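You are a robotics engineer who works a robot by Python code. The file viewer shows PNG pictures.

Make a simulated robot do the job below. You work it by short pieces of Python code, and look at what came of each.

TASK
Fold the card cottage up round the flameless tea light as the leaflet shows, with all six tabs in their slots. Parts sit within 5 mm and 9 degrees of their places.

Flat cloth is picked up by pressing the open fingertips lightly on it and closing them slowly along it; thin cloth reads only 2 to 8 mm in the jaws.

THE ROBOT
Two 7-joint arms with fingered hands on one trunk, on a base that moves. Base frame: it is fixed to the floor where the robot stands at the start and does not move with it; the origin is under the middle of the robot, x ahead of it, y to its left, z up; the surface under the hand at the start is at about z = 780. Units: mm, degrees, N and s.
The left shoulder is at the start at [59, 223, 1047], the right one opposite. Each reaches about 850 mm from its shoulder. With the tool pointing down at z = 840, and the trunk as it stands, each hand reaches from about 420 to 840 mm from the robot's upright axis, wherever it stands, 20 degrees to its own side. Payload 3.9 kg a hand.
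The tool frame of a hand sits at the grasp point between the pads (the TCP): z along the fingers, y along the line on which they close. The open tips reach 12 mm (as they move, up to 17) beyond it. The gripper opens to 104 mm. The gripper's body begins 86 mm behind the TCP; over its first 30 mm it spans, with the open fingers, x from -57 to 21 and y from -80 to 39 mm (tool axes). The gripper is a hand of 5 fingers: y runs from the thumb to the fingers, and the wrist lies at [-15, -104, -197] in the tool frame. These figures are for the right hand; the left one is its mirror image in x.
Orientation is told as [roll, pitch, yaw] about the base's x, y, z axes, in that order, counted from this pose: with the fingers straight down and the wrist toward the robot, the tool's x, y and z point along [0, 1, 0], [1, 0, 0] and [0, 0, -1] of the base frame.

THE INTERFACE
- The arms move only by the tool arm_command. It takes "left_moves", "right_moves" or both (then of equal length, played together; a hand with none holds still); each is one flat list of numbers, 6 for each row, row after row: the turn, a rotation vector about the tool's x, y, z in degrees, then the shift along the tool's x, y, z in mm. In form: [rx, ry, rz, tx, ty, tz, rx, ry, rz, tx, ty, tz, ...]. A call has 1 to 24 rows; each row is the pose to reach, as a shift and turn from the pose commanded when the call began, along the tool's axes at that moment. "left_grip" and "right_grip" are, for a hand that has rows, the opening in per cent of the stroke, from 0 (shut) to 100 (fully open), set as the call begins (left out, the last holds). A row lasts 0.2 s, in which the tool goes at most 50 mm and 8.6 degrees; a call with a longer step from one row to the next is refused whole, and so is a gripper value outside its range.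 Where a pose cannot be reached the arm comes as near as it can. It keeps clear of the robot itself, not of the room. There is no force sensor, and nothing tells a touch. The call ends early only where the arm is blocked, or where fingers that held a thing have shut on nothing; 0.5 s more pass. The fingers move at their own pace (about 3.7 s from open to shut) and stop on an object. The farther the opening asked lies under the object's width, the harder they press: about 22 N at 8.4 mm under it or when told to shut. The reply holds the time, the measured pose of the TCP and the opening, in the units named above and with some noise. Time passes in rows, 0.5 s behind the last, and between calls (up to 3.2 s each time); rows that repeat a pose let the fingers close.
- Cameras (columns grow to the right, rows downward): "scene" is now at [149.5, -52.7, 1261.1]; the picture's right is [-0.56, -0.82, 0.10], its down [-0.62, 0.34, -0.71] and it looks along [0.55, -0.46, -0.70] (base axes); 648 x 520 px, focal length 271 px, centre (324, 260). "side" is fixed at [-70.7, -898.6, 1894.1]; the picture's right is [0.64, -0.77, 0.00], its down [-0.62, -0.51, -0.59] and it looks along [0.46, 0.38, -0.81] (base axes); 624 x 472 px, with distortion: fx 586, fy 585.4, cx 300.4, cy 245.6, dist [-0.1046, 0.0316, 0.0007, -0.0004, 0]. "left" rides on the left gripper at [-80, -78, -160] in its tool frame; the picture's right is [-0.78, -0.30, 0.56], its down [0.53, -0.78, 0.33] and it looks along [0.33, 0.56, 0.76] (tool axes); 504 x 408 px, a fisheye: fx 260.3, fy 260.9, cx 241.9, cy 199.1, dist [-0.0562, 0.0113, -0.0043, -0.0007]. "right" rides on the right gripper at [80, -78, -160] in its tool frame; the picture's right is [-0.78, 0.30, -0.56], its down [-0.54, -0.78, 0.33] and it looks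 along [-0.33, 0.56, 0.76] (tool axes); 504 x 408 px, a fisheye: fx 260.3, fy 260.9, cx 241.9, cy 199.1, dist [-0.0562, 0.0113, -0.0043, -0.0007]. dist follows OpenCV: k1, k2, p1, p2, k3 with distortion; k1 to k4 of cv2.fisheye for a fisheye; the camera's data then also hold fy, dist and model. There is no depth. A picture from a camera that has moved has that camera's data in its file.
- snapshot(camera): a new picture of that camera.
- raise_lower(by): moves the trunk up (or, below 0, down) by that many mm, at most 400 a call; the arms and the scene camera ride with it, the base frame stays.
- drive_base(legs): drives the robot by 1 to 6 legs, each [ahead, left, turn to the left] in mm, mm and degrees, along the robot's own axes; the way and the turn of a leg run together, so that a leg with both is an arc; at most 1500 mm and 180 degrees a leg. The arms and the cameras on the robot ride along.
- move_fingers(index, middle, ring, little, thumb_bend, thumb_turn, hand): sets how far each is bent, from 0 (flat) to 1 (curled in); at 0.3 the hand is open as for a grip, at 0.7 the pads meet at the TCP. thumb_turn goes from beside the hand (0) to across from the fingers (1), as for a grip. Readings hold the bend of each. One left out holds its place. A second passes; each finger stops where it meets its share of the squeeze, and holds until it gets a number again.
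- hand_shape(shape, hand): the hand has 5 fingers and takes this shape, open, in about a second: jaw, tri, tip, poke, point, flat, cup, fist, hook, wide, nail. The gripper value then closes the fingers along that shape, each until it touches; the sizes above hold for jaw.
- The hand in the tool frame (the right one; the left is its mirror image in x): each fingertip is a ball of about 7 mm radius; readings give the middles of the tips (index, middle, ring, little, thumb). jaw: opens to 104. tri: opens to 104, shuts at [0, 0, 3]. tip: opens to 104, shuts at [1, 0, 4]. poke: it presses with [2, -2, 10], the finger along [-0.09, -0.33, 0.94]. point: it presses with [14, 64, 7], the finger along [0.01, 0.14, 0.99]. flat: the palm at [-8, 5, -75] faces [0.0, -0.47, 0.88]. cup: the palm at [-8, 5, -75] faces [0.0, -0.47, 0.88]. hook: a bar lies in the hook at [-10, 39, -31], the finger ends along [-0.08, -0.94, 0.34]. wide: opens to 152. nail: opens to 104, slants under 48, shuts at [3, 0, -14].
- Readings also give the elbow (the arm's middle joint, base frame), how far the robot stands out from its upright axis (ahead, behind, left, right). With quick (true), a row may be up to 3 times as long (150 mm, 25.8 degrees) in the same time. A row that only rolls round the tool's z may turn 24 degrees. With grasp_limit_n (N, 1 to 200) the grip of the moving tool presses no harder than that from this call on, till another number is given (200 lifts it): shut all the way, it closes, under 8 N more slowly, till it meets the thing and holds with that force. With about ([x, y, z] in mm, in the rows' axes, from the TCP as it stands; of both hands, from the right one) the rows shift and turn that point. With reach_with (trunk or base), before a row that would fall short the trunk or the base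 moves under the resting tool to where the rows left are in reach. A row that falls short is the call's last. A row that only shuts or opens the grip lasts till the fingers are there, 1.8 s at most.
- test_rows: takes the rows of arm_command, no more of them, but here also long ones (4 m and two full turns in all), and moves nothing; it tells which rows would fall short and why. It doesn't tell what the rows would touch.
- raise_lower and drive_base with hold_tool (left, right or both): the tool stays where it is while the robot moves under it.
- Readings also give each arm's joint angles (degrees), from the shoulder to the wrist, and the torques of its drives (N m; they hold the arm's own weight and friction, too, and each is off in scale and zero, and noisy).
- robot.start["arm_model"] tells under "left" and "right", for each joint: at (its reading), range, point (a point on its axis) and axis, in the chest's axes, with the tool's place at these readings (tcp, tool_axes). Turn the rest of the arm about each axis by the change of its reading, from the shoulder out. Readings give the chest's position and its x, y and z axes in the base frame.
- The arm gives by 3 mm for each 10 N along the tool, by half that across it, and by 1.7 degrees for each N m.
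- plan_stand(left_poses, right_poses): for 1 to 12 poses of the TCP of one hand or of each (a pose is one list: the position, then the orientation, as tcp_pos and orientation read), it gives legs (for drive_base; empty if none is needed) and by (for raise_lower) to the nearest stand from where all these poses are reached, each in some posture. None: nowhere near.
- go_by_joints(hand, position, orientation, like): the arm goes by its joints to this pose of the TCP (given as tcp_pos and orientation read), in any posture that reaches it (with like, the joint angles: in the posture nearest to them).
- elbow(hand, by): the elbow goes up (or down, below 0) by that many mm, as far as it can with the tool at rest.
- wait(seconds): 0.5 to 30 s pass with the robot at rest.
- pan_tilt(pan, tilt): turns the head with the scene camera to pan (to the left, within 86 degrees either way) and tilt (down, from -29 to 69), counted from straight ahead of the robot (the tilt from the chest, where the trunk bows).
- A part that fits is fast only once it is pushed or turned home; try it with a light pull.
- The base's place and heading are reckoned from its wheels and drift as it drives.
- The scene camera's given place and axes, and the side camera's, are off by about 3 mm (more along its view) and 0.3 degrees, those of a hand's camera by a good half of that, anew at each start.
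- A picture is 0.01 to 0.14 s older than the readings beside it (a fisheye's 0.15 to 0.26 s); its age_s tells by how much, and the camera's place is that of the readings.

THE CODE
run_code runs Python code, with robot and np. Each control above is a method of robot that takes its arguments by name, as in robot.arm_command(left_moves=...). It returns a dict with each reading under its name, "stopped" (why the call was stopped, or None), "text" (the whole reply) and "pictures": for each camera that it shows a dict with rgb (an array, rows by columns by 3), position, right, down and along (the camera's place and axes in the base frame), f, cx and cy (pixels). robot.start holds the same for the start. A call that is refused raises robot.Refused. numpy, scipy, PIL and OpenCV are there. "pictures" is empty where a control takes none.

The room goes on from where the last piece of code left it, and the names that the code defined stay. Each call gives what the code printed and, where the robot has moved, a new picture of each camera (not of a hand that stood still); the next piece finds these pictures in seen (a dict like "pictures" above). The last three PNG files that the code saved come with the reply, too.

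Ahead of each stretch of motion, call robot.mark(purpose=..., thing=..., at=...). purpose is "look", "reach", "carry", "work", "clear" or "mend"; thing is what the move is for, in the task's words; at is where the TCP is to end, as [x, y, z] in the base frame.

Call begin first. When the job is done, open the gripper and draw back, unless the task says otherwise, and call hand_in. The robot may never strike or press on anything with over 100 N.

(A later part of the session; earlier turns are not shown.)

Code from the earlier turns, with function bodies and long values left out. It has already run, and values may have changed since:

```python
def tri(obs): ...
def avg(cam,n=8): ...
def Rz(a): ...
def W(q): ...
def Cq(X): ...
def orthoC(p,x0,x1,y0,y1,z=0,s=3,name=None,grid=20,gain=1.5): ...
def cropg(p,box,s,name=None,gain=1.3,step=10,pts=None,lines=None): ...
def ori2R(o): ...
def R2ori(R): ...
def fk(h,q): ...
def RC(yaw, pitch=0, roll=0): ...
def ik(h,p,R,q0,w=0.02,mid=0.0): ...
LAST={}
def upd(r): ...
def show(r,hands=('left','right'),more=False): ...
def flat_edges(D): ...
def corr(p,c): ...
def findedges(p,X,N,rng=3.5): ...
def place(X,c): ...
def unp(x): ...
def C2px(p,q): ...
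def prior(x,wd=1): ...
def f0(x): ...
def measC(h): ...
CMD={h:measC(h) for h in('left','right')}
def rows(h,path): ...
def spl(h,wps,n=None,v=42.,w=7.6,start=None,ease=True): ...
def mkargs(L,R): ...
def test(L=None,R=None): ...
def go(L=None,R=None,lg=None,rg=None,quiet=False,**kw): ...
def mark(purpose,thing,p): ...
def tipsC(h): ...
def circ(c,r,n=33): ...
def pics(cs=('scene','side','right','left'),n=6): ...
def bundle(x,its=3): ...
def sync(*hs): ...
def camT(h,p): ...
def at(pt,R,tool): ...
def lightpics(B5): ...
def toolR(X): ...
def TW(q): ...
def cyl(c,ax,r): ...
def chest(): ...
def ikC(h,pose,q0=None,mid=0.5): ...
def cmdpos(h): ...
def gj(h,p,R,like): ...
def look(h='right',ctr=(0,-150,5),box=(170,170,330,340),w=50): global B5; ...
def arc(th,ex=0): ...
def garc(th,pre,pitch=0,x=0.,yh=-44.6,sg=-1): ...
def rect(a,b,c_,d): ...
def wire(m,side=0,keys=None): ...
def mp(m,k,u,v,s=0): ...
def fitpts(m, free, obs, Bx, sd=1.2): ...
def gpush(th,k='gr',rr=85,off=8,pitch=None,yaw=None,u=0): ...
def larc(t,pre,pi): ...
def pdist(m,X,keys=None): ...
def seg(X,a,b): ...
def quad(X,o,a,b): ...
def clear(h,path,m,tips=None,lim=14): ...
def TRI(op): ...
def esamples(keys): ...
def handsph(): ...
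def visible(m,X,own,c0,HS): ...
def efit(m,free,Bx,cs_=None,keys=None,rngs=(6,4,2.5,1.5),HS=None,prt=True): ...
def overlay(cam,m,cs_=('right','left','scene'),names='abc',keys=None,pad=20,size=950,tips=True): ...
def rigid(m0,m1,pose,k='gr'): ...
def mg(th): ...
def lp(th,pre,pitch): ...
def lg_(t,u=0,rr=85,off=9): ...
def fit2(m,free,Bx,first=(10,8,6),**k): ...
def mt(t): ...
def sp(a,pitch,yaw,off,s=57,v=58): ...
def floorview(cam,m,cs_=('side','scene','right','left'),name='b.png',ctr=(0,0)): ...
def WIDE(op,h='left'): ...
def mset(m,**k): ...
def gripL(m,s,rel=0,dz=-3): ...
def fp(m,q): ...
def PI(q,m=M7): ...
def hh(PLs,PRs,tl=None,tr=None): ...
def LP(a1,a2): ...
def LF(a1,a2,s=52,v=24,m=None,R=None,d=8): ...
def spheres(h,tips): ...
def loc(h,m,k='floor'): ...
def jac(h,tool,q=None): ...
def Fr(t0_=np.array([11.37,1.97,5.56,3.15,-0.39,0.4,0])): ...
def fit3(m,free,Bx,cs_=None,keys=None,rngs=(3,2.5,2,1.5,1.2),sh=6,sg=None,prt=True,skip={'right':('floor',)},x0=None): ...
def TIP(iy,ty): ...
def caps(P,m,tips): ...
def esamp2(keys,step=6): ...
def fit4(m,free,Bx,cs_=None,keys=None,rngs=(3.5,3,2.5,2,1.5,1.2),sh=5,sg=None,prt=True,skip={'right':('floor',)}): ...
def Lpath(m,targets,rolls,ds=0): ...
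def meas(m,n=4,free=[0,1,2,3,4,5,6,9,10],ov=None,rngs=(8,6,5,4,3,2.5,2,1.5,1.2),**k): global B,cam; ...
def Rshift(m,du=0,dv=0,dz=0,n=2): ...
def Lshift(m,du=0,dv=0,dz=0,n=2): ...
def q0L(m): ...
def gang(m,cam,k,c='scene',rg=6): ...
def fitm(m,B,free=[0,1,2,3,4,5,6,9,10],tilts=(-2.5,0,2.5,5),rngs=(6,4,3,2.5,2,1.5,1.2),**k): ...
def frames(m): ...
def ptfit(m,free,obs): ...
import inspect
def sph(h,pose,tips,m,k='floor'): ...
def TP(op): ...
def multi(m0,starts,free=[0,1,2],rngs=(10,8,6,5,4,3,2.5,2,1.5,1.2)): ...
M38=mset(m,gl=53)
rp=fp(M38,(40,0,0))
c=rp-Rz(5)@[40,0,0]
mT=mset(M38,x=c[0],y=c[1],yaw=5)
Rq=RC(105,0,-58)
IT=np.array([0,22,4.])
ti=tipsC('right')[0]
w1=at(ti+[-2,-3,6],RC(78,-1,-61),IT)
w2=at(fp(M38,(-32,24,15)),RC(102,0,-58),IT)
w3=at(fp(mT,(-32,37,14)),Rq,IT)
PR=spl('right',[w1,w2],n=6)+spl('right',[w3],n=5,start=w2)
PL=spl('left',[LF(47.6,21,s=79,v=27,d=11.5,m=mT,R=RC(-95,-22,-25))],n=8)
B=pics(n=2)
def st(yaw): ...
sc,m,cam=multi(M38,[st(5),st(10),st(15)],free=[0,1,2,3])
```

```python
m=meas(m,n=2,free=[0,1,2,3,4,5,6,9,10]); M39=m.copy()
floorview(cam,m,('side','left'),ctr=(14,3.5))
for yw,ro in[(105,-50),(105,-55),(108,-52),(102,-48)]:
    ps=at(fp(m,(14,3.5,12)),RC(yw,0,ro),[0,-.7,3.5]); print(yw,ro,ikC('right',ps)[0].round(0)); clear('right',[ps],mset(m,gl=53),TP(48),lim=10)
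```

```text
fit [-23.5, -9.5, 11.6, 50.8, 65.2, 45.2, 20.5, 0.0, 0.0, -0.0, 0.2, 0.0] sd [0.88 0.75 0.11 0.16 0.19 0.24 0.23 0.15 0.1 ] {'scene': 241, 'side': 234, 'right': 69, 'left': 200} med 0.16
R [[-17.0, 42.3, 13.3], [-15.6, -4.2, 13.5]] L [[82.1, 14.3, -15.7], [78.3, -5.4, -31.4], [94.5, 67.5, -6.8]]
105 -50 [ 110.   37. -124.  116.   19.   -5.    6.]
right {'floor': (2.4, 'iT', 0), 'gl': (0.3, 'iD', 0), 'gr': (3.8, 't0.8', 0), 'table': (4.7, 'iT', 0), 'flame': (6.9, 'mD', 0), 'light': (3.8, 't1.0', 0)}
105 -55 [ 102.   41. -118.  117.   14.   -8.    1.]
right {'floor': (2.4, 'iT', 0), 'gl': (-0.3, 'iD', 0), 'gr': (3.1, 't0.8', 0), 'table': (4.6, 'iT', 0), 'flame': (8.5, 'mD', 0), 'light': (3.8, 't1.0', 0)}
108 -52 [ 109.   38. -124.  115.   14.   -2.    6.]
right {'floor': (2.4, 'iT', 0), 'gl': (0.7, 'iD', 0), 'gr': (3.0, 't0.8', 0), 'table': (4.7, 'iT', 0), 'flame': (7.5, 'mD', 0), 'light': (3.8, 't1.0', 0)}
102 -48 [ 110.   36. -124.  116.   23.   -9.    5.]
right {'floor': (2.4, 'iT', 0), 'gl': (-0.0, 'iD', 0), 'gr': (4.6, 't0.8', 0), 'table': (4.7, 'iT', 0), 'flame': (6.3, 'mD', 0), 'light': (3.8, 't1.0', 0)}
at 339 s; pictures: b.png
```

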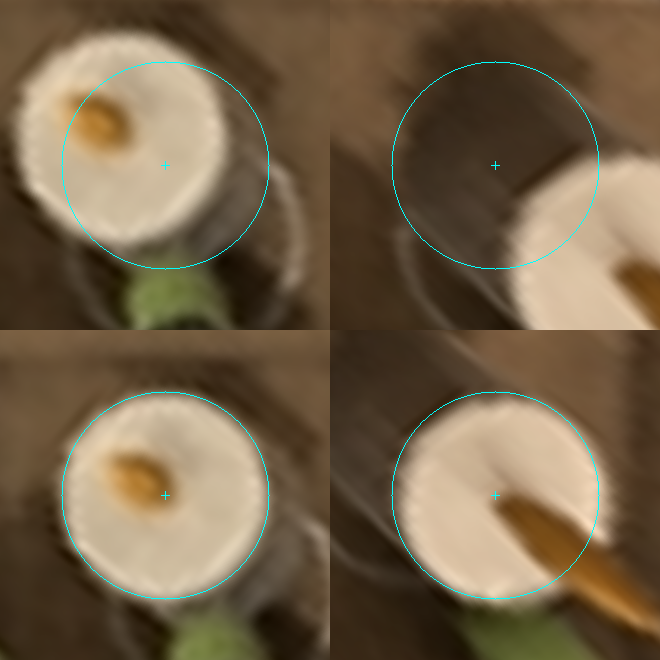

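```python
GP=np.array([0,-.7,3.5]); Rl=RC(105,0,-55)
a=at(fp(m,(-22,4,14)),Rl,GP); b=at(fp(m,(14.5,3,12.5)),Rl,GP)
PR=spl('right',[at(fp(m,(-21,14,14)),RC(105,0,-57),GP),a],n=4)+spl('right',[b],n=5,start=a)
mark('mend','tea light',b[0])
r=go(None,PR,rg=46,quiet=True)
m=meas(mset(m,gl=52),n=2); floorview(cam,m,('side','left'),ctr=(14,3.5)); print(LAST['right_opening'],LAST['right_fingertips'])
```

```text
right err [-1.3 -0.2  0.9] [ 0.1 -0.1 -0.2]
fit [-24.3, -8.4, 9.2, 50.6, 64.9, 44.2, 21.3, 0.0, 0.0, -0.0, 0.2, 0.0] sd [0.71 0.72 0.1  0.15 0.11 0.22 0.23 0.15 0.11] {'scene': 251, 'side': 229, 'right': 107, 'left': 184} med 0.16
R [[11.2, 33.9, 12.5], [16.6, -28.0, 14.2]] L [[82.5, 18.6, -14.4], [79.0, -0.5, -30.8], [93.9, 71.7, -3.5]]
44.3 [[0.4, 30.9, 4.5], [-8.7, -2.6, -46.5], [-24.5, -7.0, -55.6], [-35.6, -9.1, -60.9], [-0.5, -31.3, 3.0]]
at 341 s; pictures: scene, right, side, b.png
```

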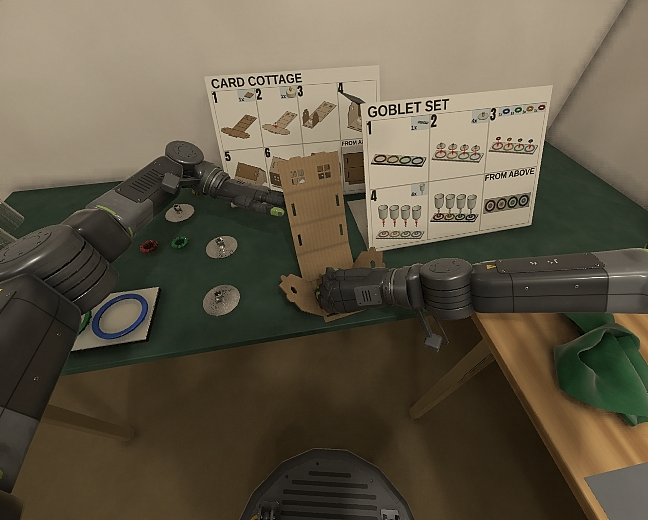

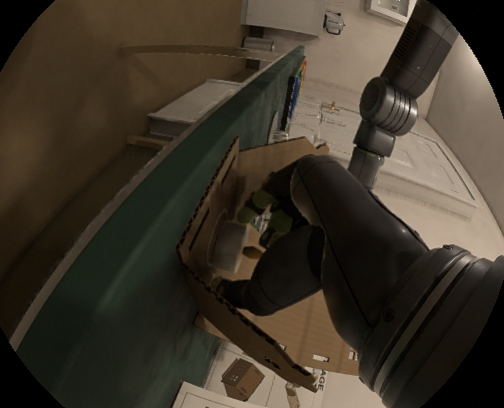

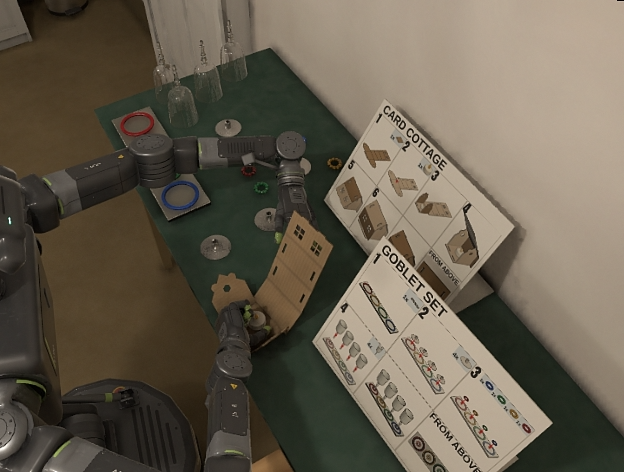

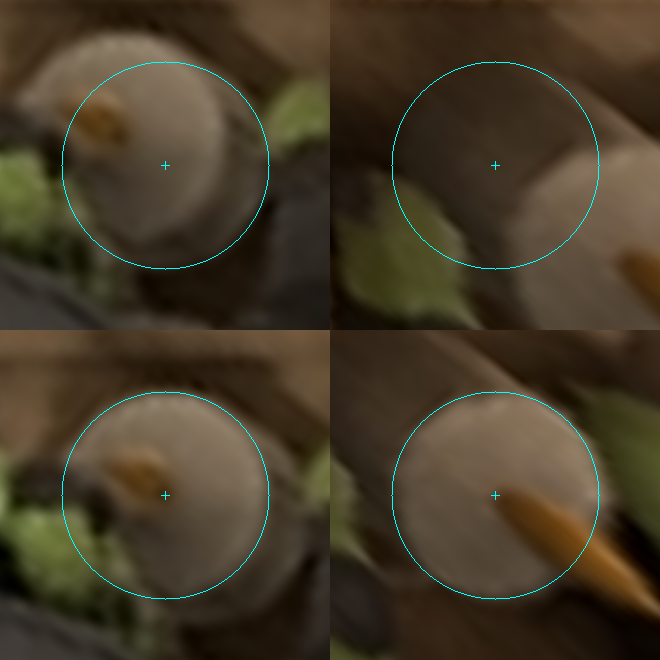

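```python
mark('mend','tea light',CMD['right'][0])
r=go(None,Rshift(m,0,0,-1.5,n=2)+Rshift(m,0,0,-1.5,n=1)*3,rg=28,grasp_limit_n=4,quiet=True); print(LAST['right_opening'],loc('right',m)[[0,4]])
PR=[Rshift(m,a,b,c,n=1)[0] for a,b,c in[(0,0,3),(-4,-1,4),(-10,-2.5,4),(-14,-3.5,3.5)]]
mark('mend','tea light',PR[-1][0])
r=go(None,PR,quiet=True); print(LAST['right_opening'])
m=meas(m,n=2); floorview(cam,m,('side','left','right'),ctr=(0,0))
```

```text
right err [-0.  -1.3  0.7] [ 0.1 -0.1 -0.2]
31.8 [[ 13.1  25.9  11.4]
 [ 16.1 -22.8  12.6]]
right err [0.6 0.2 0.6] [ 0.1 -0.2 -0.2]
31.7
fit [-25.8, -9.1, 9.1, 50.7, 64.8, 44.2, 21.0, 0.0, 0.0, -2.5, 0.2, 0.0] sd [0.75 0.77 0.11 0.16 0.12 0.25 0.27 0.16 0.11] {'scene': 251, 'side': 228, 'right': 112, 'left': 149} med 0.16
R [[0.8, 24.3, 17.4], [3.9, -23.9, 18.0]] L [[88.7, 19.4, -7.1], [86.1, 0.4, -23.7], [99.6, 72.5, 4.5]]
at 344 s; pictures: scene, right, side, b.png
```

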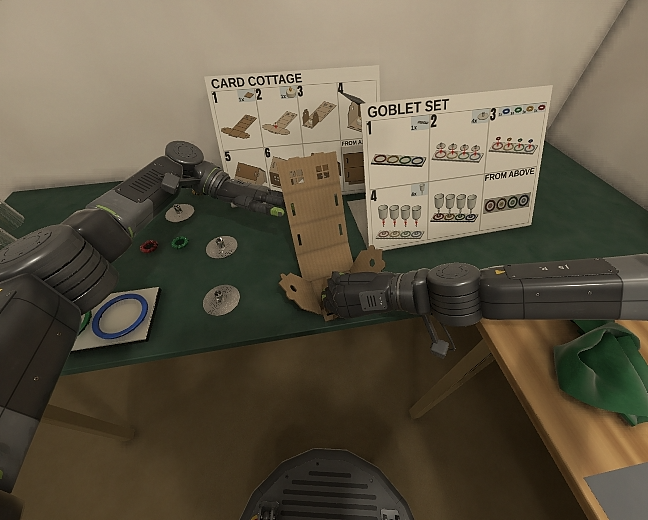

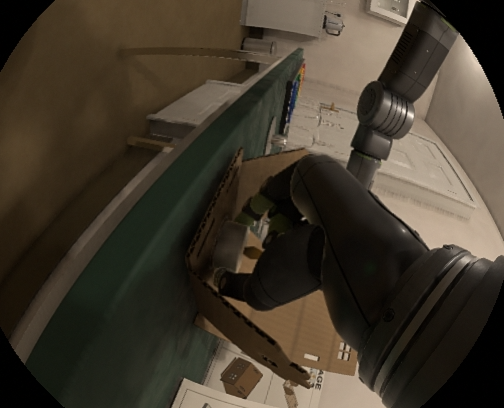

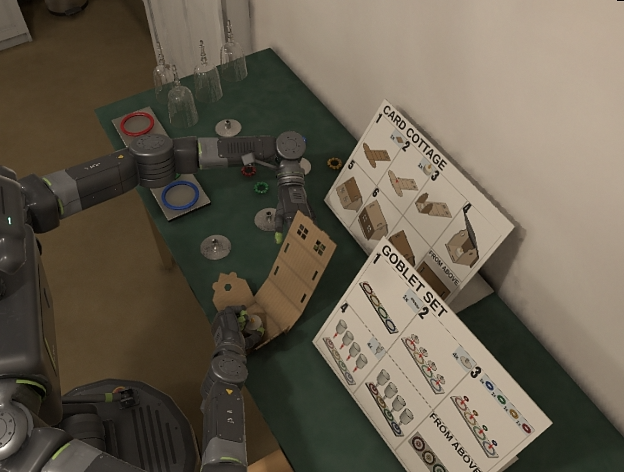

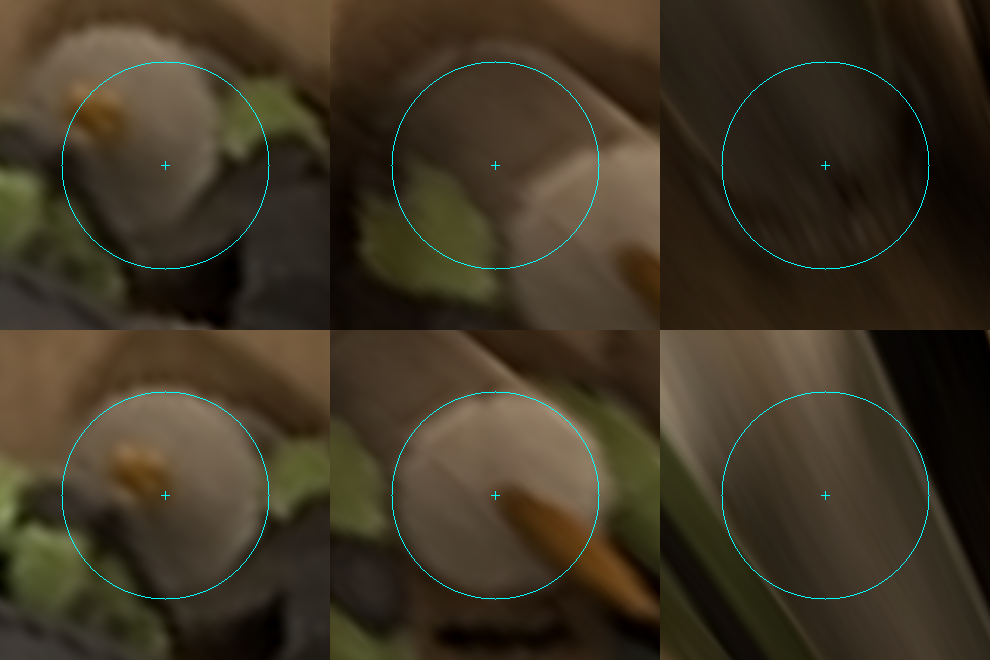

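```python
PR=Rshift(m,-2.5,0,-4.5,n=3); mark('mend','tea light',PR[-1][0])
r=go(None,PR,quiet=True)
r=go(None,[PR[-1]],rg=43,quiet=True); print(LAST['right_opening'])
m=meas(mset(m,tilt=0),n=2); floorview(cam,m,('side','left'),ctr=(0,0)); LO=(0,0)
def FG(i=.35,r=.3,t=.3,l=None):
    f=lambda b,bs,P: [float(np.interp(b,bs,np.array(P)[:,k])) for k in range(3)]
    return [f(i,[0,.1,.3,.345,.5,.7],[(12,97,-25),(10,86,-15),(6,59,3),(6,51,5),(5,32,8),(6,7,4)]),[-10,-7,-57],
      f(r,[0,.1,.3,.5,.7,1],[(-33,97,-24),(-31,86,-15),(-28,60,0),(-27,33,5),(-27,8,0),(-25,-6,-56)]),[-36,-8,-62] if l is None else f(l,[0,.3,.7,1],[(-54,75,-35),(-43,57,-19),(-42,10,-12),(-36,-8,-62)]),
      f(t,[0,.135,.17,.305,.5,.7],[(-5,-77,-9),(-3,-72,-6),(0,-65,-2),(0,-51,3),(0,-30,4),(0,-8,3)])]
for ib,ry,pt,ro,pu,pv in[(.38,6,18,-62,-20,28),(.42,6,18,-60,-20,27),(.42,8,16,-58,-22,27)]:
    ps=at(fp(m,(pu,pv,9)),RC(90+m[2]+ry,pt,ro),FG(ib)[0]); print('---',ib,ry,pt,ro,ikC('right',ps)[0].round(0))
    S_=sph('right',ps,FG(ib,0,0),m); print('open',{k:S_[k][0] for k in('rP','rD','rT','t1.0','t0.8')}); clear('right',[ps],m,FG(ib,0,0),lim=10)
    for rb,tb in[(.26,.33),(.3,.38)]:
        S_=sph('right',ps,FG(ib,rb,tb),m); print(rb,tb,{k:S_[k][0] for k in('iD','rP','rD','rT','t1.0','t0.8')}); clear('right',[ps],mset(m,gl=90,gr=90,a1=90,a2=45),FG(ib,rb,tb),lim=10)
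```

```text
right err [-0.4  0.5  1.5] [ 0.1 -0.2 -0.2]
right err [-0.7  0.5  0.2] [ 0.2 -0.  -0.3]
44.6
fit [-24.9, -8.7, 9.3, 51.1, 64.9, 44.5, 20.9, 0.0, 0.0, -0.2, 0.2, 0.0] sd [0.72 0.72 0.1  0.16 0.13 0.23 0.23 0.15 0.11] {'scene': 250, 'side': 230, 'right': 97, 'left': 193} med 0.17
R [[-3.9, 30.4, 10.8], [1.0, -30.9, 11.3]] L [[83.0, 18.7, -14.7], [79.6, -0.4, -31.2], [94.5, 71.8, -3.8]]
--- 0.38 6 18 -62 [ 108.   43. -122.  129.   14.  -25.  -13.]
open {'rP': [-53.0, 49.0, 59.0], 'rD': [-41.0, 75.0, 46.0], 'rT': [-35.0, 90.0, 39.0], 't1.0': [-16.0, -85.0, 63.0], 't0.8': [-33.0, -78.0, 66.0]}
right {'floor': (1.0, 'iT', 0), 'gl': (-3.5, 'rD', 0), 'gr': (-7.1, 't0.8', 0), 'table': (3.2, 'iT', 0), 'light': (8.4, 'iT', 0)}
0.26 0.33 {'iD': [-36.0, 33.0, 13.0], 'rP': [-55.0, 49.0, 58.0], 'rD': [-31.0, 58.0, 43.0], 'rT': [-15.0, 57.0, 36.0], 't1.0': [-10.0, -60.0, 45.0], 't0.8': [-28.0, -61.0, 53.0]}
right {'floor': (1.0, 'iT', 0), 'gl': (-1.1, 'rm', 0), 'gr': (3.4, 't0.6', 0), 'table': (3.2, 'iT', 0), 'light': (8.4, 'iT', 0)}
0.3 0.38 {'iD': [-36.0, 33.0, 13.0], 'rP': [-54.0, 49.0, 57.0], 'rD': [-28.0, 55.0, 42.0], 'rT': [-12.0, 52.0, 36.0], 't1.0': [-11.0, -55.0, 43.0], 't0.8': [-28.0, -59.0, 52.0]}
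right {'floor': (1.0, 'iT', 0), 'gl': (-2.3, 'rm', 0), 'gr': (0.2, 't1.0', 0), 'table': (3.2, 'iT', 0), 'light': (8.4, 'iT', 0)}
--- 0.42 6 18 -60 [ 109.   41. -122.  129.   17.  -25.  -12.]
open {'rP': [-52.0, 54.0, 59.0], 'rD': [-41.0, 79.0, 46.0], 'rT': [-34.0, 94.0, 38.0], 't1.0': [-17.0, -81.0, 62.0], 't0.8': [-33.0, -74.0, 66.0]}
right {'floor': (1.0, 'iT', 0), 'gl': (-7.1, 'rD', 0), 'gr': (-8.3, 't0.8', 0), 'table': (3.2, 'iT', 0), 'light': (7.6, 'iT', 0)}
0.26 0.33 {'iD': [-35.0, 34.0, 13.0], 'rP': [-55.0, 53.0, 58.0], 'rD': [-31.0, 62.0, 42.0], 'rT': [-15.0, 61.0, 34.0], 't1.0': [-11.0, -56.0, 43.0], 't0.8': [-29.0, -58.0, 52.0]}
right {'floor': (1.0, 'iT', 0), 'gl': (1.8, 'iD', 0), 'gr': (-0.4, 't0.6', 0), 'table': (3.2, 'iT', 0), 'light': (7.6, 'iT', 0)}
0.3 0.38 {'iD': [-35.0, 34.0, 13.0], 'rP': [-54.0, 53.0, 57.0], 'rD': [-28.0, 59.0, 41.0], 'rT': [-12.0, 55.0, 34.0], 't1.0': [-12.0, -51.0, 42.0], 't0.8': [-28.0, -55.0, 51.0]}
right {'floor': (1.0, 'iT', 0), 'gl': (1.6, 'rm', 0), 'gr': (-3.4, 't1.0', 0), 'table': (3.2, 'iT', 0), 'light': (7.6, 'iT', 0)}
--- 0.42 8 16 -58 [ 112.   41. -125.  127.   19.  -20.  -11.]
open {'rP': [-53.0, 51.0, 61.0], 'rD': [-43.0, 77.0, 48.0], 'rT': [-37.0, 92.0, 40.0], 't1.0': [-14.0, -82.0, 59.0], 't0.8': [-31.0, -76.0, 63.0]}
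right {'floor': (1.0, 'iT', 0), 'gl': (-4.3, 'rD', 0), 'gr': (-9.5, 't0.8', 0), 'table': (3.2, 'iT', 0), 'light': (8.8, 'iT', 0)}
0.26 0.33 {'iD': [-37.0, 33.0, 14.0], 'rP': [-55.0, 51.0, 60.0], 'rD': [-32.0, 60.0, 44.0], 'rT': [-17.0, 60.0, 35.0], 't1.0': [-10.0, -57.0, 40.0], 't0.8': [-27.0, -59.0, 49.0]}
right {'floor': (1.0, 'iT', 0), 'gl': (1.1, 'rm', 0), 'gr': (1.2, 't0.6', 0), 'table': (3.2, 'iT', 0), 'light': (8.8, 'iT', 0)}
0.3 0.38 {'iD': [-37.0, 33.0, 14.0], 'rP': [-54.0, 51.0, 59.0], 'rD': [-30.0, 58.0, 42.0], 'rT': [-14.0, 55.0, 35.0], 't1.0': [-11.0, -52.0, 39.0], 't0.8': [-27.0, -57.0, 49.0]}
right {'floor': (1.0, 'iT', 0), 'gl': (-0.1, 'rm', 0), 'gr': (-2.7, 't1.0', 0), 'table': (3.2, 'iT', 0), 'light': (8.8, 'iT', 0)}
at 346 s; pictures: scene, right, side, b.png
```

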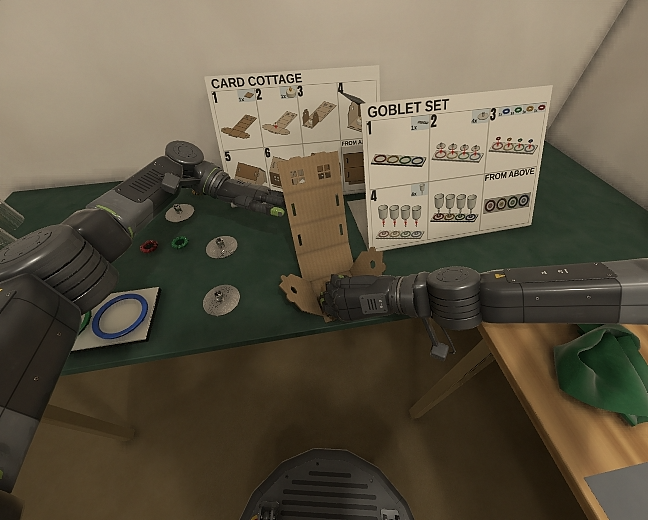

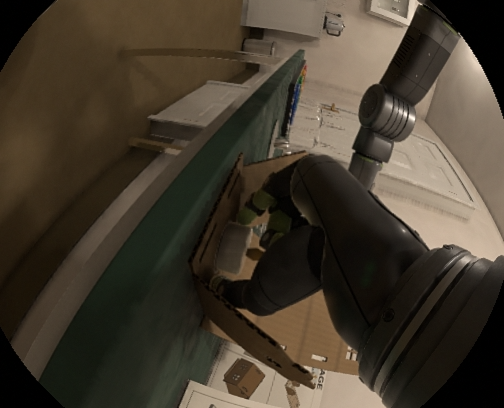

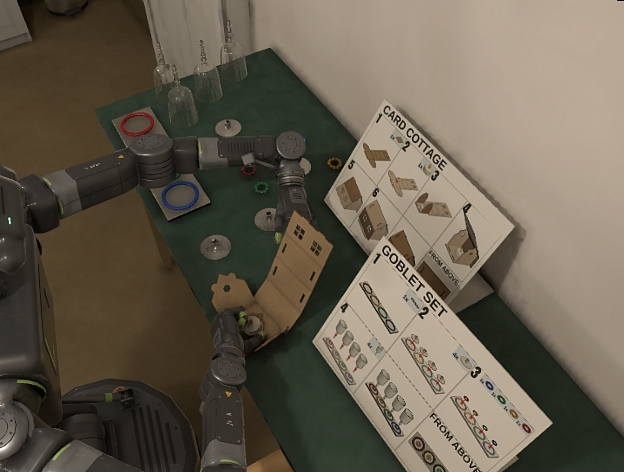

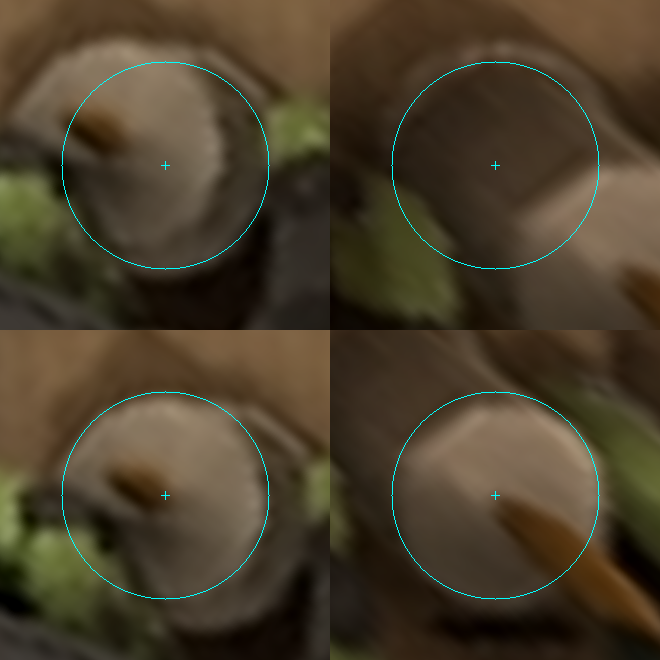

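```python
M40=mset(m,tilt=0,roll=0); m=M40.copy()
import itertools
def cl2(pose,tips,m,keys=('gl','gr')):
    a,ra,na=spheres('right',tips); P=pose[0]+a@pose[1].T; return {k:pdist(m,k,P)-ra for k in keys},P,ra,na
try: print(cl2(ps,FG(),m)[0]['gl'].min())
except Exception as e_: print(e_)
```

```text
The truth value of an array with more than one element is ambiguous. Use a.any() or a.all()
at 346 s; pictures: none, as the robot has not moved
```

```python
res=[]; F_=frames(m); o,u,v,n=F_['floor']
for ib in(.3,.345,.39,.44,.5):
  tp=FG(ib,0,0); a,ra,na=spheres('right',tp); sel=[i for i,k in enumerate(na) if k not in('palm','cam','flange','wrist')]; a=a[sel]; ra=ra[sel]; na=[na[i] for i in sel]; iR=na.index('rT'); iT=na.index('t1.0')
  for ry,pt,ro,pu,pv in itertools.product((-8,-3,2,7),(4,9,14,19),(-72,-66,-60,-52),(-38,-30,-22),(14,20,26,32)):
    ps=at(fp(m,(pu,pv,9)),RC(90+m[2]+ry,pt,ro),tp[0]); P=ps[0]+a@ps[1].T
    qR=(P[iR]-F_['gl'][0])@np.array(F_['gl'][1:]).T; qT=(P[iT]-F_['gr'][0])@np.array(F_['gr'][1:]).T
    if qR[2]>0 or np.hypot(pu,pv)<30: continue
    D=pdist(m,np.vstack([P,P-8*u,P-16*u,P-26*u]),('gl','gr')); r4=np.tile(ra,4)
    res.append((min((D['gl']-r4).min(),(D['gr']-r4).min()),(D['gl']-r4).min(),(D['gr']-r4).min(),ib,ry,pt,ro,pu,pv,*qR,*qT))
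res=np.array(res); np.set_printoptions(suppress=True,linewidth=170)
ok=res[(res[:,9]>-42)&(res[:,12]>-33)&(res[:,14]<0)]; print(ok[np.argsort(-ok[:,0])[:16]].round(2))
```

```text
[[ -0.26  -0.26   3.96   0.44   2.     4.   -72.   -22.    32.   -41.58  69.18  -4.65 -29.83  45.12 -21.26]
 [ -0.72  -0.72   4.68   0.44   2.    19.   -52.   -30.    14.   -33.13  53.41  -7.61 -32.45  77.03 -13.99]
 [ -0.75  -0.75   1.46   0.5    2.     4.   -66.   -22.    26.   -38.15  71.08  -5.14 -29.7   45.2  -19.64]
 [ -0.75  -0.75   1.3    0.44   7.     4.   -66.   -22.    32.   -41.88  69.63  -2.71 -18.16  46.15 -20.74]
 [ -0.9    0.48  -0.9    0.5    7.     4.   -52.   -30.    26.   -40.13  72.52  -3.89 -24.09  47.1  -18.29]
 [ -1.21  -1.05  -1.21   0.5    7.     4.   -60.   -22.    26.   -38.97  71.39  -3.65 -18.54  46.19 -19.14]
 [ -1.22  -0.81  -1.22   0.44   7.    19.   -52.   -30.    14.   -39.26  53.07  -7.19 -23.34  76.96 -13.82]
 [ -1.32  -1.32   3.73   0.34   2.    19.   -72.   -22.    26.   -39.56  53.67  -6.68 -27.85  77.84 -13.79]
 [ -1.34  -1.34   3.7    0.39   2.    19.   -52.   -30.    20.   -31.96  54.8   -6.66 -31.28  78.49 -13.16]
 [ -1.57  -1.57   3.12   0.44   2.     9.   -72.   -22.    26.   -41.69  63.31  -6.07 -29.92  55.64 -20.28]
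 [ -1.58  -1.58   1.95   0.39   2.    14.   -72.   -22.    26.   -40.57  58.15  -6.42 -28.8   66.88 -17.92]
 [ -1.61  -1.61   1.63   0.44   2.    14.   -52.   -30.    20.   -33.04  60.2   -6.39 -32.29  67.94 -16.46]
 [ -1.65  -1.65   2.41   0.34   2.    19.   -66.   -22.    26.   -34.68  55.07  -6.35 -26.27  78.5  -13.07]
 [ -1.67  -1.67  -0.57   0.44   7.     4.   -52.   -30.    32.   -38.09  71.87  -2.91 -22.05  47.69 -19.31]
 [ -1.73  -1.73   2.37   0.34   2.    19.   -52.   -30.    26.   -30.91  56.42  -6.27 -30.23  79.55 -11.87]
 [ -1.81  -1.81   3.2    0.34   2.    19.   -60.   -30.    26.   -37.68  55.98  -6.19 -32.58  79.04 -12.47]]
at 346 s; pictures: none, as the robot has not moved
```

```python
IB=.43; ITP=np.array(FG(IB)[0])
def pinpose(m,ry,pt,ro,q=(-23,25,9)): return at(fp(m,q),RC(90+m[2]+ry,pt,ro),ITP)
def rep(ps,tp,m):
    a=sph('right',ps,tp,m,'gl'); b=sph('right',ps,tp,m,'gr'); print('  ring',a['rD'][0],a['rT'][0],'thumb',b['t0.8'][0],b['t1.0'][0],end=' '); clear('right',[ps],m,tp,lim=9)
for cfg in[(-6,25,-56),(-6,20,-56),(-3,20,-56),(-3,15,-56),(0,20,-56),(-10,18,-58)]:
    print(cfg,ikC('right',pinpose(m,*cfg))[0].round(0)); 
    for du in(0,-10,-20): rep(pinpose(m,*cfg,q=(-23+du,25,9 if du==0 else 13)),FG(IB,0,0),m)
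for cfg in[(-6,10,-58),(-1,10,-59),(4,12,-60),(5,17,-60)]:
    print('2',cfg); rep(pinpose(m,*cfg),FG(IB,.2,0),mset(m,gl=70))
```

```text
(-6, 25, -56) [ 110.   32. -118.  133.   26.  -51.   -6.]
  ring [-29.0, 56.0, -6.0] [-19.0, 56.0, -22.0] thumb [-54.0, 78.0, 17.0] [-40.0, 79.0, 6.0] right {'floor': (1.0, 'iT', 0), 'gl': (-3.1, 'rD', 0), 'gr': (2.5, 't1.0', 0), 'table': (3.0, 'iT', 0), 'light': (8.0, 'iT', 0)}
  ring [-39.0, 59.0, -4.0] [-29.0, 59.0, -19.0] thumb [-64.0, 82.0, 19.0] [-50.0, 83.0, 8.0] right {'floor': (5.0, 'iT', 0), 'gl': (-5.6, 'rD', 0), 'table': (7.0, 'iT', 0)}
  ring [-49.0, 59.0, -4.0] [-39.0, 59.0, -19.0] thumb [-74.0, 82.0, 19.0] [-60.0, 83.0, 8.0] right {'floor': (5.0, 'iT', 0), 'gl': (-2.6, 'rD', 0), 'table': (7.0, 'iT', 0)}
(-6, 20, -56) [ 107.   36. -117.  133.   23.  -46.   -5.]
  ring [-29.0, 58.0, -1.0] [-20.0, 59.0, -16.0] thumb [-55.0, 73.0, 9.0] [-41.0, 73.0, -2.0] right {'floor': (1.0, 'iT', 0), 'gl': (-8.5, 'rD', 0), 'gr': (-0.4, 't1.0', 0), 'table': (3.0, 'iT', 0), 'light': (8.0, 'iT', 0)}
  ring [-39.0, 61.0, 2.0] [-30.0, 62.0, -14.0] thumb [-65.0, 77.0, 11.0] [-51.0, 77.0, -1.0] right {'floor': (5.0, 'iT', 0), 'gl': (-8.0, 'rD', 0), 'table': (7.0, 'iT', 0)}
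  ring [-49.0, 61.0, 2.0] [-40.0, 62.0, -14.0] thumb [-75.0, 77.0, 11.0] [-61.0, 77.0, -1.0] right {'floor': (5.0, 'iT', 0), 'gl': (-3.0, 'rD', 0), 'table': (7.0, 'iT', 0)}
(-3, 20, -56) [ 108.   37. -118.  132.   23.  -42.   -7.]
  ring [-32.0, 58.0, -1.0] [-23.0, 59.0, -16.0] thumb [-50.0, 74.0, 8.0] [-36.0, 74.0, -3.0] right {'floor': (1.0, 'iT', 0), 'gl': (-8.8, 'rD', 0), 'gr': (-3.5, 't1.0', 0), 'table': (3.0, 'iT', 0), 'light': (8.0, 'iT', 0)}
  ring [-42.0, 61.0, 2.0] [-33.0, 62.0, -14.0] thumb [-60.0, 77.0, 9.0] [-46.0, 77.0, -1.0] right {'floor': (5.0, 'iT', 0), 'gl': (-7.6, 'rD', 0), 'gr': (5.4, 't1.0', 0), 'table': (7.0, 'iT', 0)}
  ring [-52.0, 61.0, 2.0] [-43.0, 62.0, -14.0] thumb [-70.0, 77.0, 9.0] [-56.0, 77.0, -1.0] right {'floor': (5.0, 'iT', 0), 'gl': (-0.2, 'rD', 0), 'table': (7.0, 'iT', 0)}
(-3, 15, -56) [ 106.   40. -117.  132.   20.  -37.   -6.]
  ring [-32.0, 59.0, 5.0] [-23.0, 62.0, -11.0] thumb [-50.0, 68.0, -1.0] [-36.0, 67.0, -11.0] right {'floor': (1.0, 'iT', 0), 'gl': (-4.6, 'rD', 0), 'gr': (0.7, 't0.8', 0), 'table': (3.0, 'iT', 0), 'light': (8.0, 'iT', 0)}
  ring [-42.0, 62.0, 7.0] [-33.0, 65.0, -8.0] thumb [-60.0, 72.0, 1.0] [-46.0, 71.0, -9.0] right {'floor': (5.0, 'iT', 0), 'gl': (-1.9, 'rD', 0), 'gr': (4.5, 't1.0', 0), 'table': (7.0, 'iT', 0)}
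  ring [-52.0, 62.0, 7.0] [-43.0, 65.0, -8.0] thumb [-70.0, 72.0, 1.0] [-56.0, 71.0, -9.0] right {'floor': (5.0, 'iT', 0), 'gl': (1.4, 'rT', 0), 'table': (7.0, 'iT', 0)}
(0, 20, -56) [ 110.   37. -120.  131.   24.  -37.  -10.]
  ring [-35.0, 57.0, -0.0] [-27.0, 59.0, -16.0] thumb [-45.0, 74.0, 6.0] [-30.0, 74.0, -3.0] right {'floor': (1.0, 'iT', 0), 'gl': (-9.3, 'rD', 0), 'gr': (-5.8, 't1.0', 0), 'table': (3.0, 'iT', 0), 'light': (8.0, 'iT', 0)}
  ring [-45.0, 60.0, 2.0] [-37.0, 62.0, -14.0] thumb [-55.0, 78.0, 8.0] [-40.0, 78.0, -2.0] right {'floor': (5.0, 'iT', 0), 'gl': (-6.2, 'rD', 0), 'gr': (0.5, 't1.0', 0), 'table': (7.0, 'iT', 0)}
  ring [-55.0, 60.0, 2.0] [-47.0, 62.0, -14.0] thumb [-65.0, 78.0, 8.0] [-50.0, 78.0, -2.0] right {'floor': (5.0, 'iT', 0), 'gl': (2.7, 'rD', 0), 'gr': (8.8, 't1.0', 0), 'table': (7.0, 'iT', 0)}
(-10, 18, -58) [ 103.   37. -115.  135.   17.  -51.   -1.]
  ring [-27.0, 59.0, 1.0] [-17.0, 60.0, -14.0] thumb [-63.0, 69.0, 7.0] [-49.0, 70.0, -4.0] right {'floor': (1.0, 'iT', 0), 'gl': (-8.9, 'rD', 0), 'gr': (3.4, 't1.0', 0), 'table': (3.0, 'iT', 0), 'light': (8.0, 'iT', 0)}
  ring [-37.0, 62.0, 3.0] [-27.0, 63.0, -11.0] thumb [-73.0, 73.0, 9.0] [-59.0, 74.0, -3.0] right {'floor': (5.0, 'iT', 0), 'gl': (-6.4, 'rD', 0), 'table': (7.0, 'iT', 0)}
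  ring [-47.0, 62.0, 3.0] [-37.0, 63.0, -11.0] thumb [-83.0, 73.0, 9.0] [-69.0, 74.0, -3.0] right {'floor': (5.0, 'iT', 0), 'gl': (-3.7, 'rD', 0), 'table': (7.0, 'iT', 0)}
2 (-6, 10, -58)
  ring [-27.0, 51.0, 2.0] [-12.0, 44.0, -3.0] thumb [-57.0, 60.0, -7.0] [-42.0, 59.0, -18.0] right {'floor': (1.0, 'iT', 0), 'gl': (-7.1, 'rD', 0), 'gr': (4.5, 't0.8', 0), 'table': (3.0, 'iT', 0), 'light': (8.0, 'iT', 0)}
2 (-1, 10, -59)
  ring [-31.0, 51.0, 3.0] [-16.0, 44.0, -3.0] thumb [-48.0, 61.0, -10.0] [-33.0, 60.0, -19.0] right {'floor': (1.0, 'iT', 0), 'gl': (-6.6, 'rD', 0), 'gr': (0.2, 't0.8', 0), 'table': (3.0, 'iT', 0), 'light': (8.0, 'iT', 0)}
2 (4, 12, -60)
  ring [-35.0, 49.0, 2.0] [-21.0, 43.0, -5.0] thumb [-39.0, 64.0, -9.0] [-24.0, 63.0, -17.0] right {'floor': (1.0, 'iT', 0), 'gl': (-7.5, 'rD', 0), 'gr': (-2.3, 't0.8', 0), 'table': (3.0, 'iT', 0), 'light': (8.0, 'iT', 0)}
2 (5, 17, -60)
  ring [-36.0, 47.0, -2.0] [-21.0, 41.0, -9.0] thumb [-38.0, 71.0, -1.0] [-22.0, 70.0, -9.0] right {'floor': (1.0, 'iT', 0), 'gl': (-7.6, 'rD', 0), 'gr': (-6.2, 't0.8', 0), 'table': (3.0, 'iT', 0), 'light': (8.0, 'iT', 0)}
at 346 s; pictures: none, as the robot has not moved
```

```python
_FG=FG
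def FG(i=.35,r=.3,t=.3,l=None,mi=None):
    T=_FG(i,r,t,l)
    if mi is not None: T[1]=[float(np.interp(mi,[0,.1,.3,.5,.7],np.array([(-10.6,107,-18),(-10.6,93,-8),(-11,59,4),(-11,32,8),(-11,7,4)])[:,k])) for k in range(3)]
    return T
def dense(tp):
    a,ra,na=spheres('right',tp); d=dict(zip(na,zip(a,ra))); A=[];R_=[];N=[]
    ch=[[f+x for x in('M','P','D','T')] for f in 'imrl']+[['t0.2','t0.5','t0.6','t0.8','t1.0']]
    for c in ch:
        for x,y in zip(c,c[1:]):
            for t in(.25,.5,.75,1): A.append(d[x][0]*(1-t)+d[y][0]*t); R_.append(min(d[x][1],10 if x[1]=='M' else 99)*(1-t)+d[y][1]*t); N.append(y+('' if t==1 else '%.2f'%t))
    return np.array(A),np.array(R_),N
res=[]
for ib in(.345,.39,.44):
  tp=FG(ib,0,0,mi=0); a,ra,na=dense(tp); iR=na.index('mT'); iT=na.index('t1.0')
  for ry,pt,ro,pu,pv in itertools.product((0,4,8,12),(6,11,16),(-74,-68,-62),(-42,-36,-30,-24),(20,25,30)):
    ps=at(fp(m,(pu,pv,9)),RC(90+m[2]+ry,pt,ro),tp[0]); P=ps[0]+a@ps[1].T
    qR=(P[iR]-F_['gl'][0])@np.array(F_['gl'][1:]).T; qT=(P[iT]-F_['gr'][0])@np.array(F_['gr'][1:]).T
    D=pdist(m,P,('gl','gr')); fl=lambda x:(ps[0]+ps[1]@np.array(x)-o)@np.array([u,v,n]).T
    rr=np.array([fl(FG(ib,b,0)[2]) for b in(.1,.2,.3,.4,.5)])[::-1]; tt=np.array([fl(FG(ib,0,b)[4]) for b in(.17,.3,.4,.5,.6)])
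    res.append((min((D['gl']-ra).min(),(D['gr']-ra).min()),(D['gl']-ra).min(),(D['gr']-ra).min(),ib,ry,pt,ro,pu,pv,*qR,P[iR][2],*qT,np.interp(53,rr[:,1],rr[:,0]),np.interp(53,rr[:,1],rr[:,2]),np.interp(-54.5,tt[:,1],tt[:,0]),np.interp(-54.5,tt[:,1],tt[:,2])))
res=np.array(res); ok=res[(res[:,0]>1)&(res[:,12]>10)&(res[:,16]>-36)&(res[:,18]>-33)&(res[:,15]<0)]
print('min gl gr ib ry pt ro pu pv | mid(u r n z) | thumb(u r n) | ringfinal u z, thumbfinal u z'); print(ok[np.argsort(-ok[:,0]-.5*ok[:,16])[:22]].round(2))
```

```text
min gl gr ib ry pt ro pu pv | mid(u r n z) | thumb(u r n) | ringfinal u z, thumbfinal u z
[[  6.6    6.6    6.7    0.44   4.     6.   -68.   -36.    30.   -57.87  53.74 -25.3   26.92 -38.81  49.96 -20.3  -31.2   40.18 -31.51  24.31]
 [  7.94   7.94   8.43   0.39  12.     6.   -74.   -30.    30.   -61.25  46.41 -18.16  25.71 -16.08  51.8  -25.48 -33.94  42.17 -12.84  24.26]
 [  8.62   9.97   8.62   0.44  12.     6.   -74.   -30.    25.   -63.51  46.35 -19.17  25.02 -18.34  50.87 -25.09 -35.6   41.35 -14.99  23.67]
 [  8.44   8.44   8.66   0.44   8.     6.   -68.   -36.    25.   -62.59  49.53 -20.09  26.92 -30.81  52.04 -24.75 -35.45  40.94 -25.99  23.73]
 [  2.47   2.47   3.26   0.44   8.     6.   -74.   -24.    30.   -52.97  50.86 -24.76  25.02 -20.35  48.98 -21.05 -24.37  40.66 -14.24  24.18]
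 [  6.79   6.79   9.22   0.44   8.     6.   -74.   -30.    25.   -58.97  47.72 -20.87  25.02 -26.35  51.1  -25.58 -33.41  41.29 -20.64  23.56]
 [  3.04   5.58   3.04   0.44  12.     6.   -74.   -24.    30.   -57.51  49.49 -23.06  25.02 -12.34  48.75 -20.56 -26.    40.66  -8.24  24.29]
 [  4.75   4.75   7.24   0.44  12.     6.   -74.   -24.    25.   -57.51  46.35 -19.17  25.02 -12.34  50.87 -25.09 -29.6   41.35  -8.99  23.67]
 [  5.61   6.43   5.61   0.44  12.     6.   -68.   -30.    25.   -61.18  48.27 -18.52  26.92 -16.84  51.77 -24.17 -31.43  40.95 -14.33  23.85]
 [  4.21   4.21   6.27   0.44   4.     6.   -74.   -30.    30.   -54.28  52.02 -26.21  25.02 -34.36  48.97 -21.03 -28.77  40.66 -26.17  24.12]
 [  4.88   5.15   4.88   0.44   8.     6.   -74.   -30.    30.   -58.97  50.86 -24.76  25.02 -26.35  48.98 -21.05 -30.37  40.66 -20.24  24.18]
 [  4.61   4.62   4.61   0.44   4.    11.   -74.   -30.    25.   -54.35  44.77 -26.97  18.9  -34.56  58.85 -18.9  -29.92  38.5  -26.31  30.72]
 [  6.7    6.7    8.58   0.39   8.     6.   -68.   -36.    30.   -60.73  49.42 -19.03  27.5  -28.95  52.95 -25.33 -34.19  41.72 -24.21  24.19]
 [  3.44   3.44   4.62   0.44   4.     6.   -62.   -36.    30.   -55.27  55.24 -24.54  28.56 -37.14  50.8  -19.66 -27.72  39.33 -30.84  24.43]
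 [  4.44   4.44   5.56   0.39  12.     6.   -68.   -30.    30.   -58.92  48.24 -17.57  27.5  -14.57  52.62 -24.61 -29.75  41.71 -12.19  24.33]
 [  7.09   7.09   7.51   0.44   8.    11.   -74.   -30.    20.   -59.11  40.46 -21.63  18.9  -26.73  60.99 -23.47 -35.4   38.89 -21.17  29.76]
 [  6.98   6.98  10.     0.44  12.     6.   -68.   -30.    20.   -61.18  45.13 -14.63  26.92 -16.84  53.89 -28.7  -35.28  42.15 -15.14  23.21]
 [  2.67   2.77   2.67   0.44   0.    11.   -74.   -30.    30.   -49.47  48.88 -32.05  18.9  -42.36  56.48 -13.84 -26.74  38.81 -32.17  31.77]
 [  6.72   7.15   6.72   0.39   4.    11.   -74.   -36.    30.   -58.91  45.14 -25.49  20.11 -39.12  60.34 -19.22 -35.03  39.78 -30.88  31.74]
 [  5.22   5.22   5.82   0.44  12.    11.   -74.   -24.    20.   -57.73  39.08 -19.92  18.9  -12.91  60.78 -23.02 -32.05  38.93  -9.86  29.93]
 [  1.79   1.79   3.98   0.44   4.     6.   -68.   -30.    30.   -51.87  53.74 -25.3   26.92 -32.81  49.96 -20.3  -25.2   40.18 -25.51  24.31]
 [  7.01   8.88   7.01   0.39  12.     6.   -68.   -36.    30.   -64.92  48.24 -17.57  27.5  -20.57  52.62 -24.61 -35.75  41.71 -18.19  24.33]]
at 346 s; pictures: none, as the robot has not moved
```

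```python
def simclose(ps,tpf,bs,g,ang,pre):
    out=[]
    for b in bs:
        a,ra,na=dense(tpf(b)); s=[i for i,k in enumerate(na) if k[0]==pre]; P=ps[0]+a@ps[1].T; hit=None
        while ang<100:
            mm=mset(m,**{g:ang}); D=pdist(mm,P[s],(g,))[g]-ra[s]
            if D.min()>=0: break
            ang+=.5; hit=s[D.argmin()]
        if hit is not None:
            f=frames(mm)[g]; q=(P[hit]-f[0])@np.array(f[1:]).T; s2=[i for i in range(len(na)) if i not in s]; D2=pdist(mm,P[s2],(g,))[g]-ra[s2]
            out.append('%.2f:%.0f %s%s o%.0f%s'%(b,ang,na[hit],q.round(0).astype(int).tolist(),D2.min(),na[s2[D2.argmin()]]))
        if ang>=90: break
    print('  ',' | '.join(out))
for ib,ry,pt,ro,pu,pv in[(.44,6,10,-72,-28,25),(.44,4,10,-70,-28,25),(.46,6,9,-72,-25,25)]:
    ps=at(fp(m,(pu,pv,9)),RC(90+m[2]+ry,pt,ro),FG(ib)[0]); print(ib,ry,pt,ro,pu,pv,ikC('right',ps)[0].round(0)); clear('right',[ps],m,FG(ib,0,0,mi=0),lim=10)
    simclose(ps,lambda b:FG(ib,0,0,mi=b),np.arange(0,.6,.04),'gl',51,'m')
    simclose(ps,lambda b:FG(ib,b,0,mi=0),np.arange(0,.6,.03),'gl',70,'r')
    simclose(ps,lambda b:FG(ib,0,b,mi=0),np.arange(0,.6,.05),'gr',65,'t')
```

```text
0.44 6 10 -72 -28 25 [  86.   53. -107.  128.   -8.  -16.   -9.]
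right {'floor': (1.0, 'iT', 0), 'gl': (2.8, 'rT', 0), 'gr': (3.7, 't0.8', 0), 'table': (3.0, 'iT', 0)}
   0.12:56 mT0.25[-50, 32, -5] o4rT0.50 | 0.16:64 mT0.25[-49, 30, -7] o7rT0.25 | 0.20:72 mT0.25[-48, 28, -8] o7iD | 0.24:81 mT0.50[-41, 25, -9] o6iD | 0.28:97 mT[-29, 21, -8] o3iD
   0.12:73 rT0.25[-50, 49, -6] o7iD | 0.15:77 rT0.25[-49, 48, -8] o7iD | 0.18:80 rT0.25[-47, 46, -8] o6iD | 0.21:84 rT0.25[-46, 45, -9] o6iD | 0.24:86 rT0.25[-44, 44, -9] o5iD | 0.27:89 rT0.25[-42, 43, -9] o5iD | 0.30:92 rT[-27, 38, -8] o4iD
   0.15:66 t0.80.75[-47, 50, -10] o48lD | 0.20:70 t0.80.75[-46, 44, -11] o43lD | 0.25:74 t0.80.75[-45, 42, -11] o40lD | 0.30:78 t0.80.75[-44, 40, -11] o37lD | 0.35:84 t1.0[-21, 31, -10] o31lD | 0.40:94 t1.0[-21, 28, -10] o22lD
0.44 4 10 -70 -28 25 [  88.   51. -109.  130.   -6.  -21.   -8.]
right {'floor': (1.0, 'iT', 0), 'gl': (0.5, 'rT', 0), 'gr': (3.3, 't0.8', 0), 'table': (3.0, 'iT', 0)}
   0.12:60 mD[-51, 32, -5] o2rT0.25 | 0.16:66 mT0.25[-47, 30, -8] o4rD | 0.20:73 mT0.25[-46, 28, -9] o6iD | 0.24:80 mT0.25[-44, 27, -9] o6iD | 0.28:96 mT[-28, 21, -8] o2iD
   0.09:73 rD[-51, 51, -6] o6iD | 0.12:76 rD[-50, 50, -7] o6iD | 0.15:79 rD[-49, 49, -7] o6iD | 0.18:82 rD[-48, 48, -8] o5iD | 0.21:84 rD[-47, 47, -9] o5iD | 0.24:86 rD[-46, 46, -9] o4iD | 0.27:88 rD[-44, 45, -9] o4iD | 0.30:92 rT[-25, 38, -8] o3iD
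   0.15:66 t0.8[-46, 50, -11] o49lD | 0.20:71 t0.8[-44, 44, -11] o44lD | 0.25:74 t0.8[-43, 42, -11] o41lD | 0.30:78 t0.80.75[-47, 41, -11] o38lD | 0.35:84 t1.0[-24, 31, -10] o32lD | 0.40:94 t1.0[-24, 28, -10] o24lD
0.46 6 9 -72 -25 25 [  84.   52. -106.  127.   -9.  -16.   -8.]
right {'floor': (1.0, 'iT', 0), 'gl': (1.9, 'rT', 0), 'gr': (2.9, 't0.8', 0), 'table': (3.0, 'iT', 0), 'light': (9.4, 'iT', 0)}
   0.12:58 mD[-51, 32, -5] o3rT0.25 | 0.16:64 mT0.25[-47, 31, -8] o5rD | 0.20:71 mT0.25[-46, 29, -9] o7iD | 0.24:77 mT0.25[-44, 27, -9] o6iD | 0.28:91 mT[-27, 21, -8] o4iD
   0.09:72 rD[-51, 51, -5] o6iD | 0.12:75 rD[-50, 50, -6] o6iD | 0.15:78 rD[-49, 49, -7] o6iD | 0.18:80 rD[-48, 48, -8] o5iD | 0.21:83 rD[-47, 47, -9] o5iD | 0.24:85 rD[-46, 46, -9] o5iD | 0.27:87 rD[-44, 45, -10] o4iD | 0.30:90 rD0.75[-49, 46, -8] o4iD
   0.15:67 t0.80.75[-45, 47, -11] o47lD | 0.20:72 t0.80.75[-43, 42, -11] o41lD | 0.25:76 t0.80.75[-43, 39, -11] o37lD | 0.30:80 t0.80.75[-42, 37, -11] o34lD | 0.35:88 t1.0[-19, 29, -10] o27lD | 0.40:98 t1.0[-19, 26, -10] o18lD
at 346 s; pictures: none, as the robot has not moved
```

```python
IB=.44; ITP=np.array(FG(IB)[0])
p0,R0_=CMD['right']; e=pinpose(m,6,10,-70,q=(-74,24,24))
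PR=spl('right',[(p0+[0,0,12]-3*u-1.5*v,R0_),(p0+[0,0,19]-28*u-2*v,RC(105,2,-59)),e],n=8)
clear('right',PR,m,TP(45),lim=10); clear('right',[e],m,FG(IB,.45,.3,mi=.45),lim=14)
mark('clear','tea light',e[0])
r=go(None,PR,quiet=True)
mark('reach','gables',pinpose(m,6,10,-70,q=(-29,25,9))[0])
upd(robot.move_fingers(hand='right',index=IB,middle=0,ring=0,thumb_bend=0)); print(LAST['right_bend'],LAST['right_fingertips'])
m=meas(m,n=1)
```

```text
right {'gr': (1.7, 't0.8', 0), 'light': (2.6, 'iT', 0)}
right {}
right err [ 0.3 -0.5  0.6] [-0.  -0.   0.2]
[0.45, 0.89, 0.92, 0.96, 0.39, 1.0] [[3.2, 40.0, 4.4], [-9.1, -3.0, -41.1], [-26.7, -8.2, -49.8], [-36.8, -8.1, -61.7], [-4.2, -50.8, 1.5]]
fit [-24.1, -8.6, 9.4, 49.6, 65.1, 45.0, 20.3, 0.0, 0.0, -0.2, 0.1, 0.0] sd [0.73 0.73 0.1  0.13 0.13 0.22 0.22 0.13 0.1 ] {'scene': 292, 'side': 271, 'right': 161, 'left': 225} med 0.13
R [[-76.2, 24.9, 27.1], [-67.2, -62.7, 50.7]] L [[82.6, 18.1, -13.8], [79.2, -1.1, -30.2], [94.2, 71.1, -2.8]]
at 349 s; pictures: scene, right, side
```

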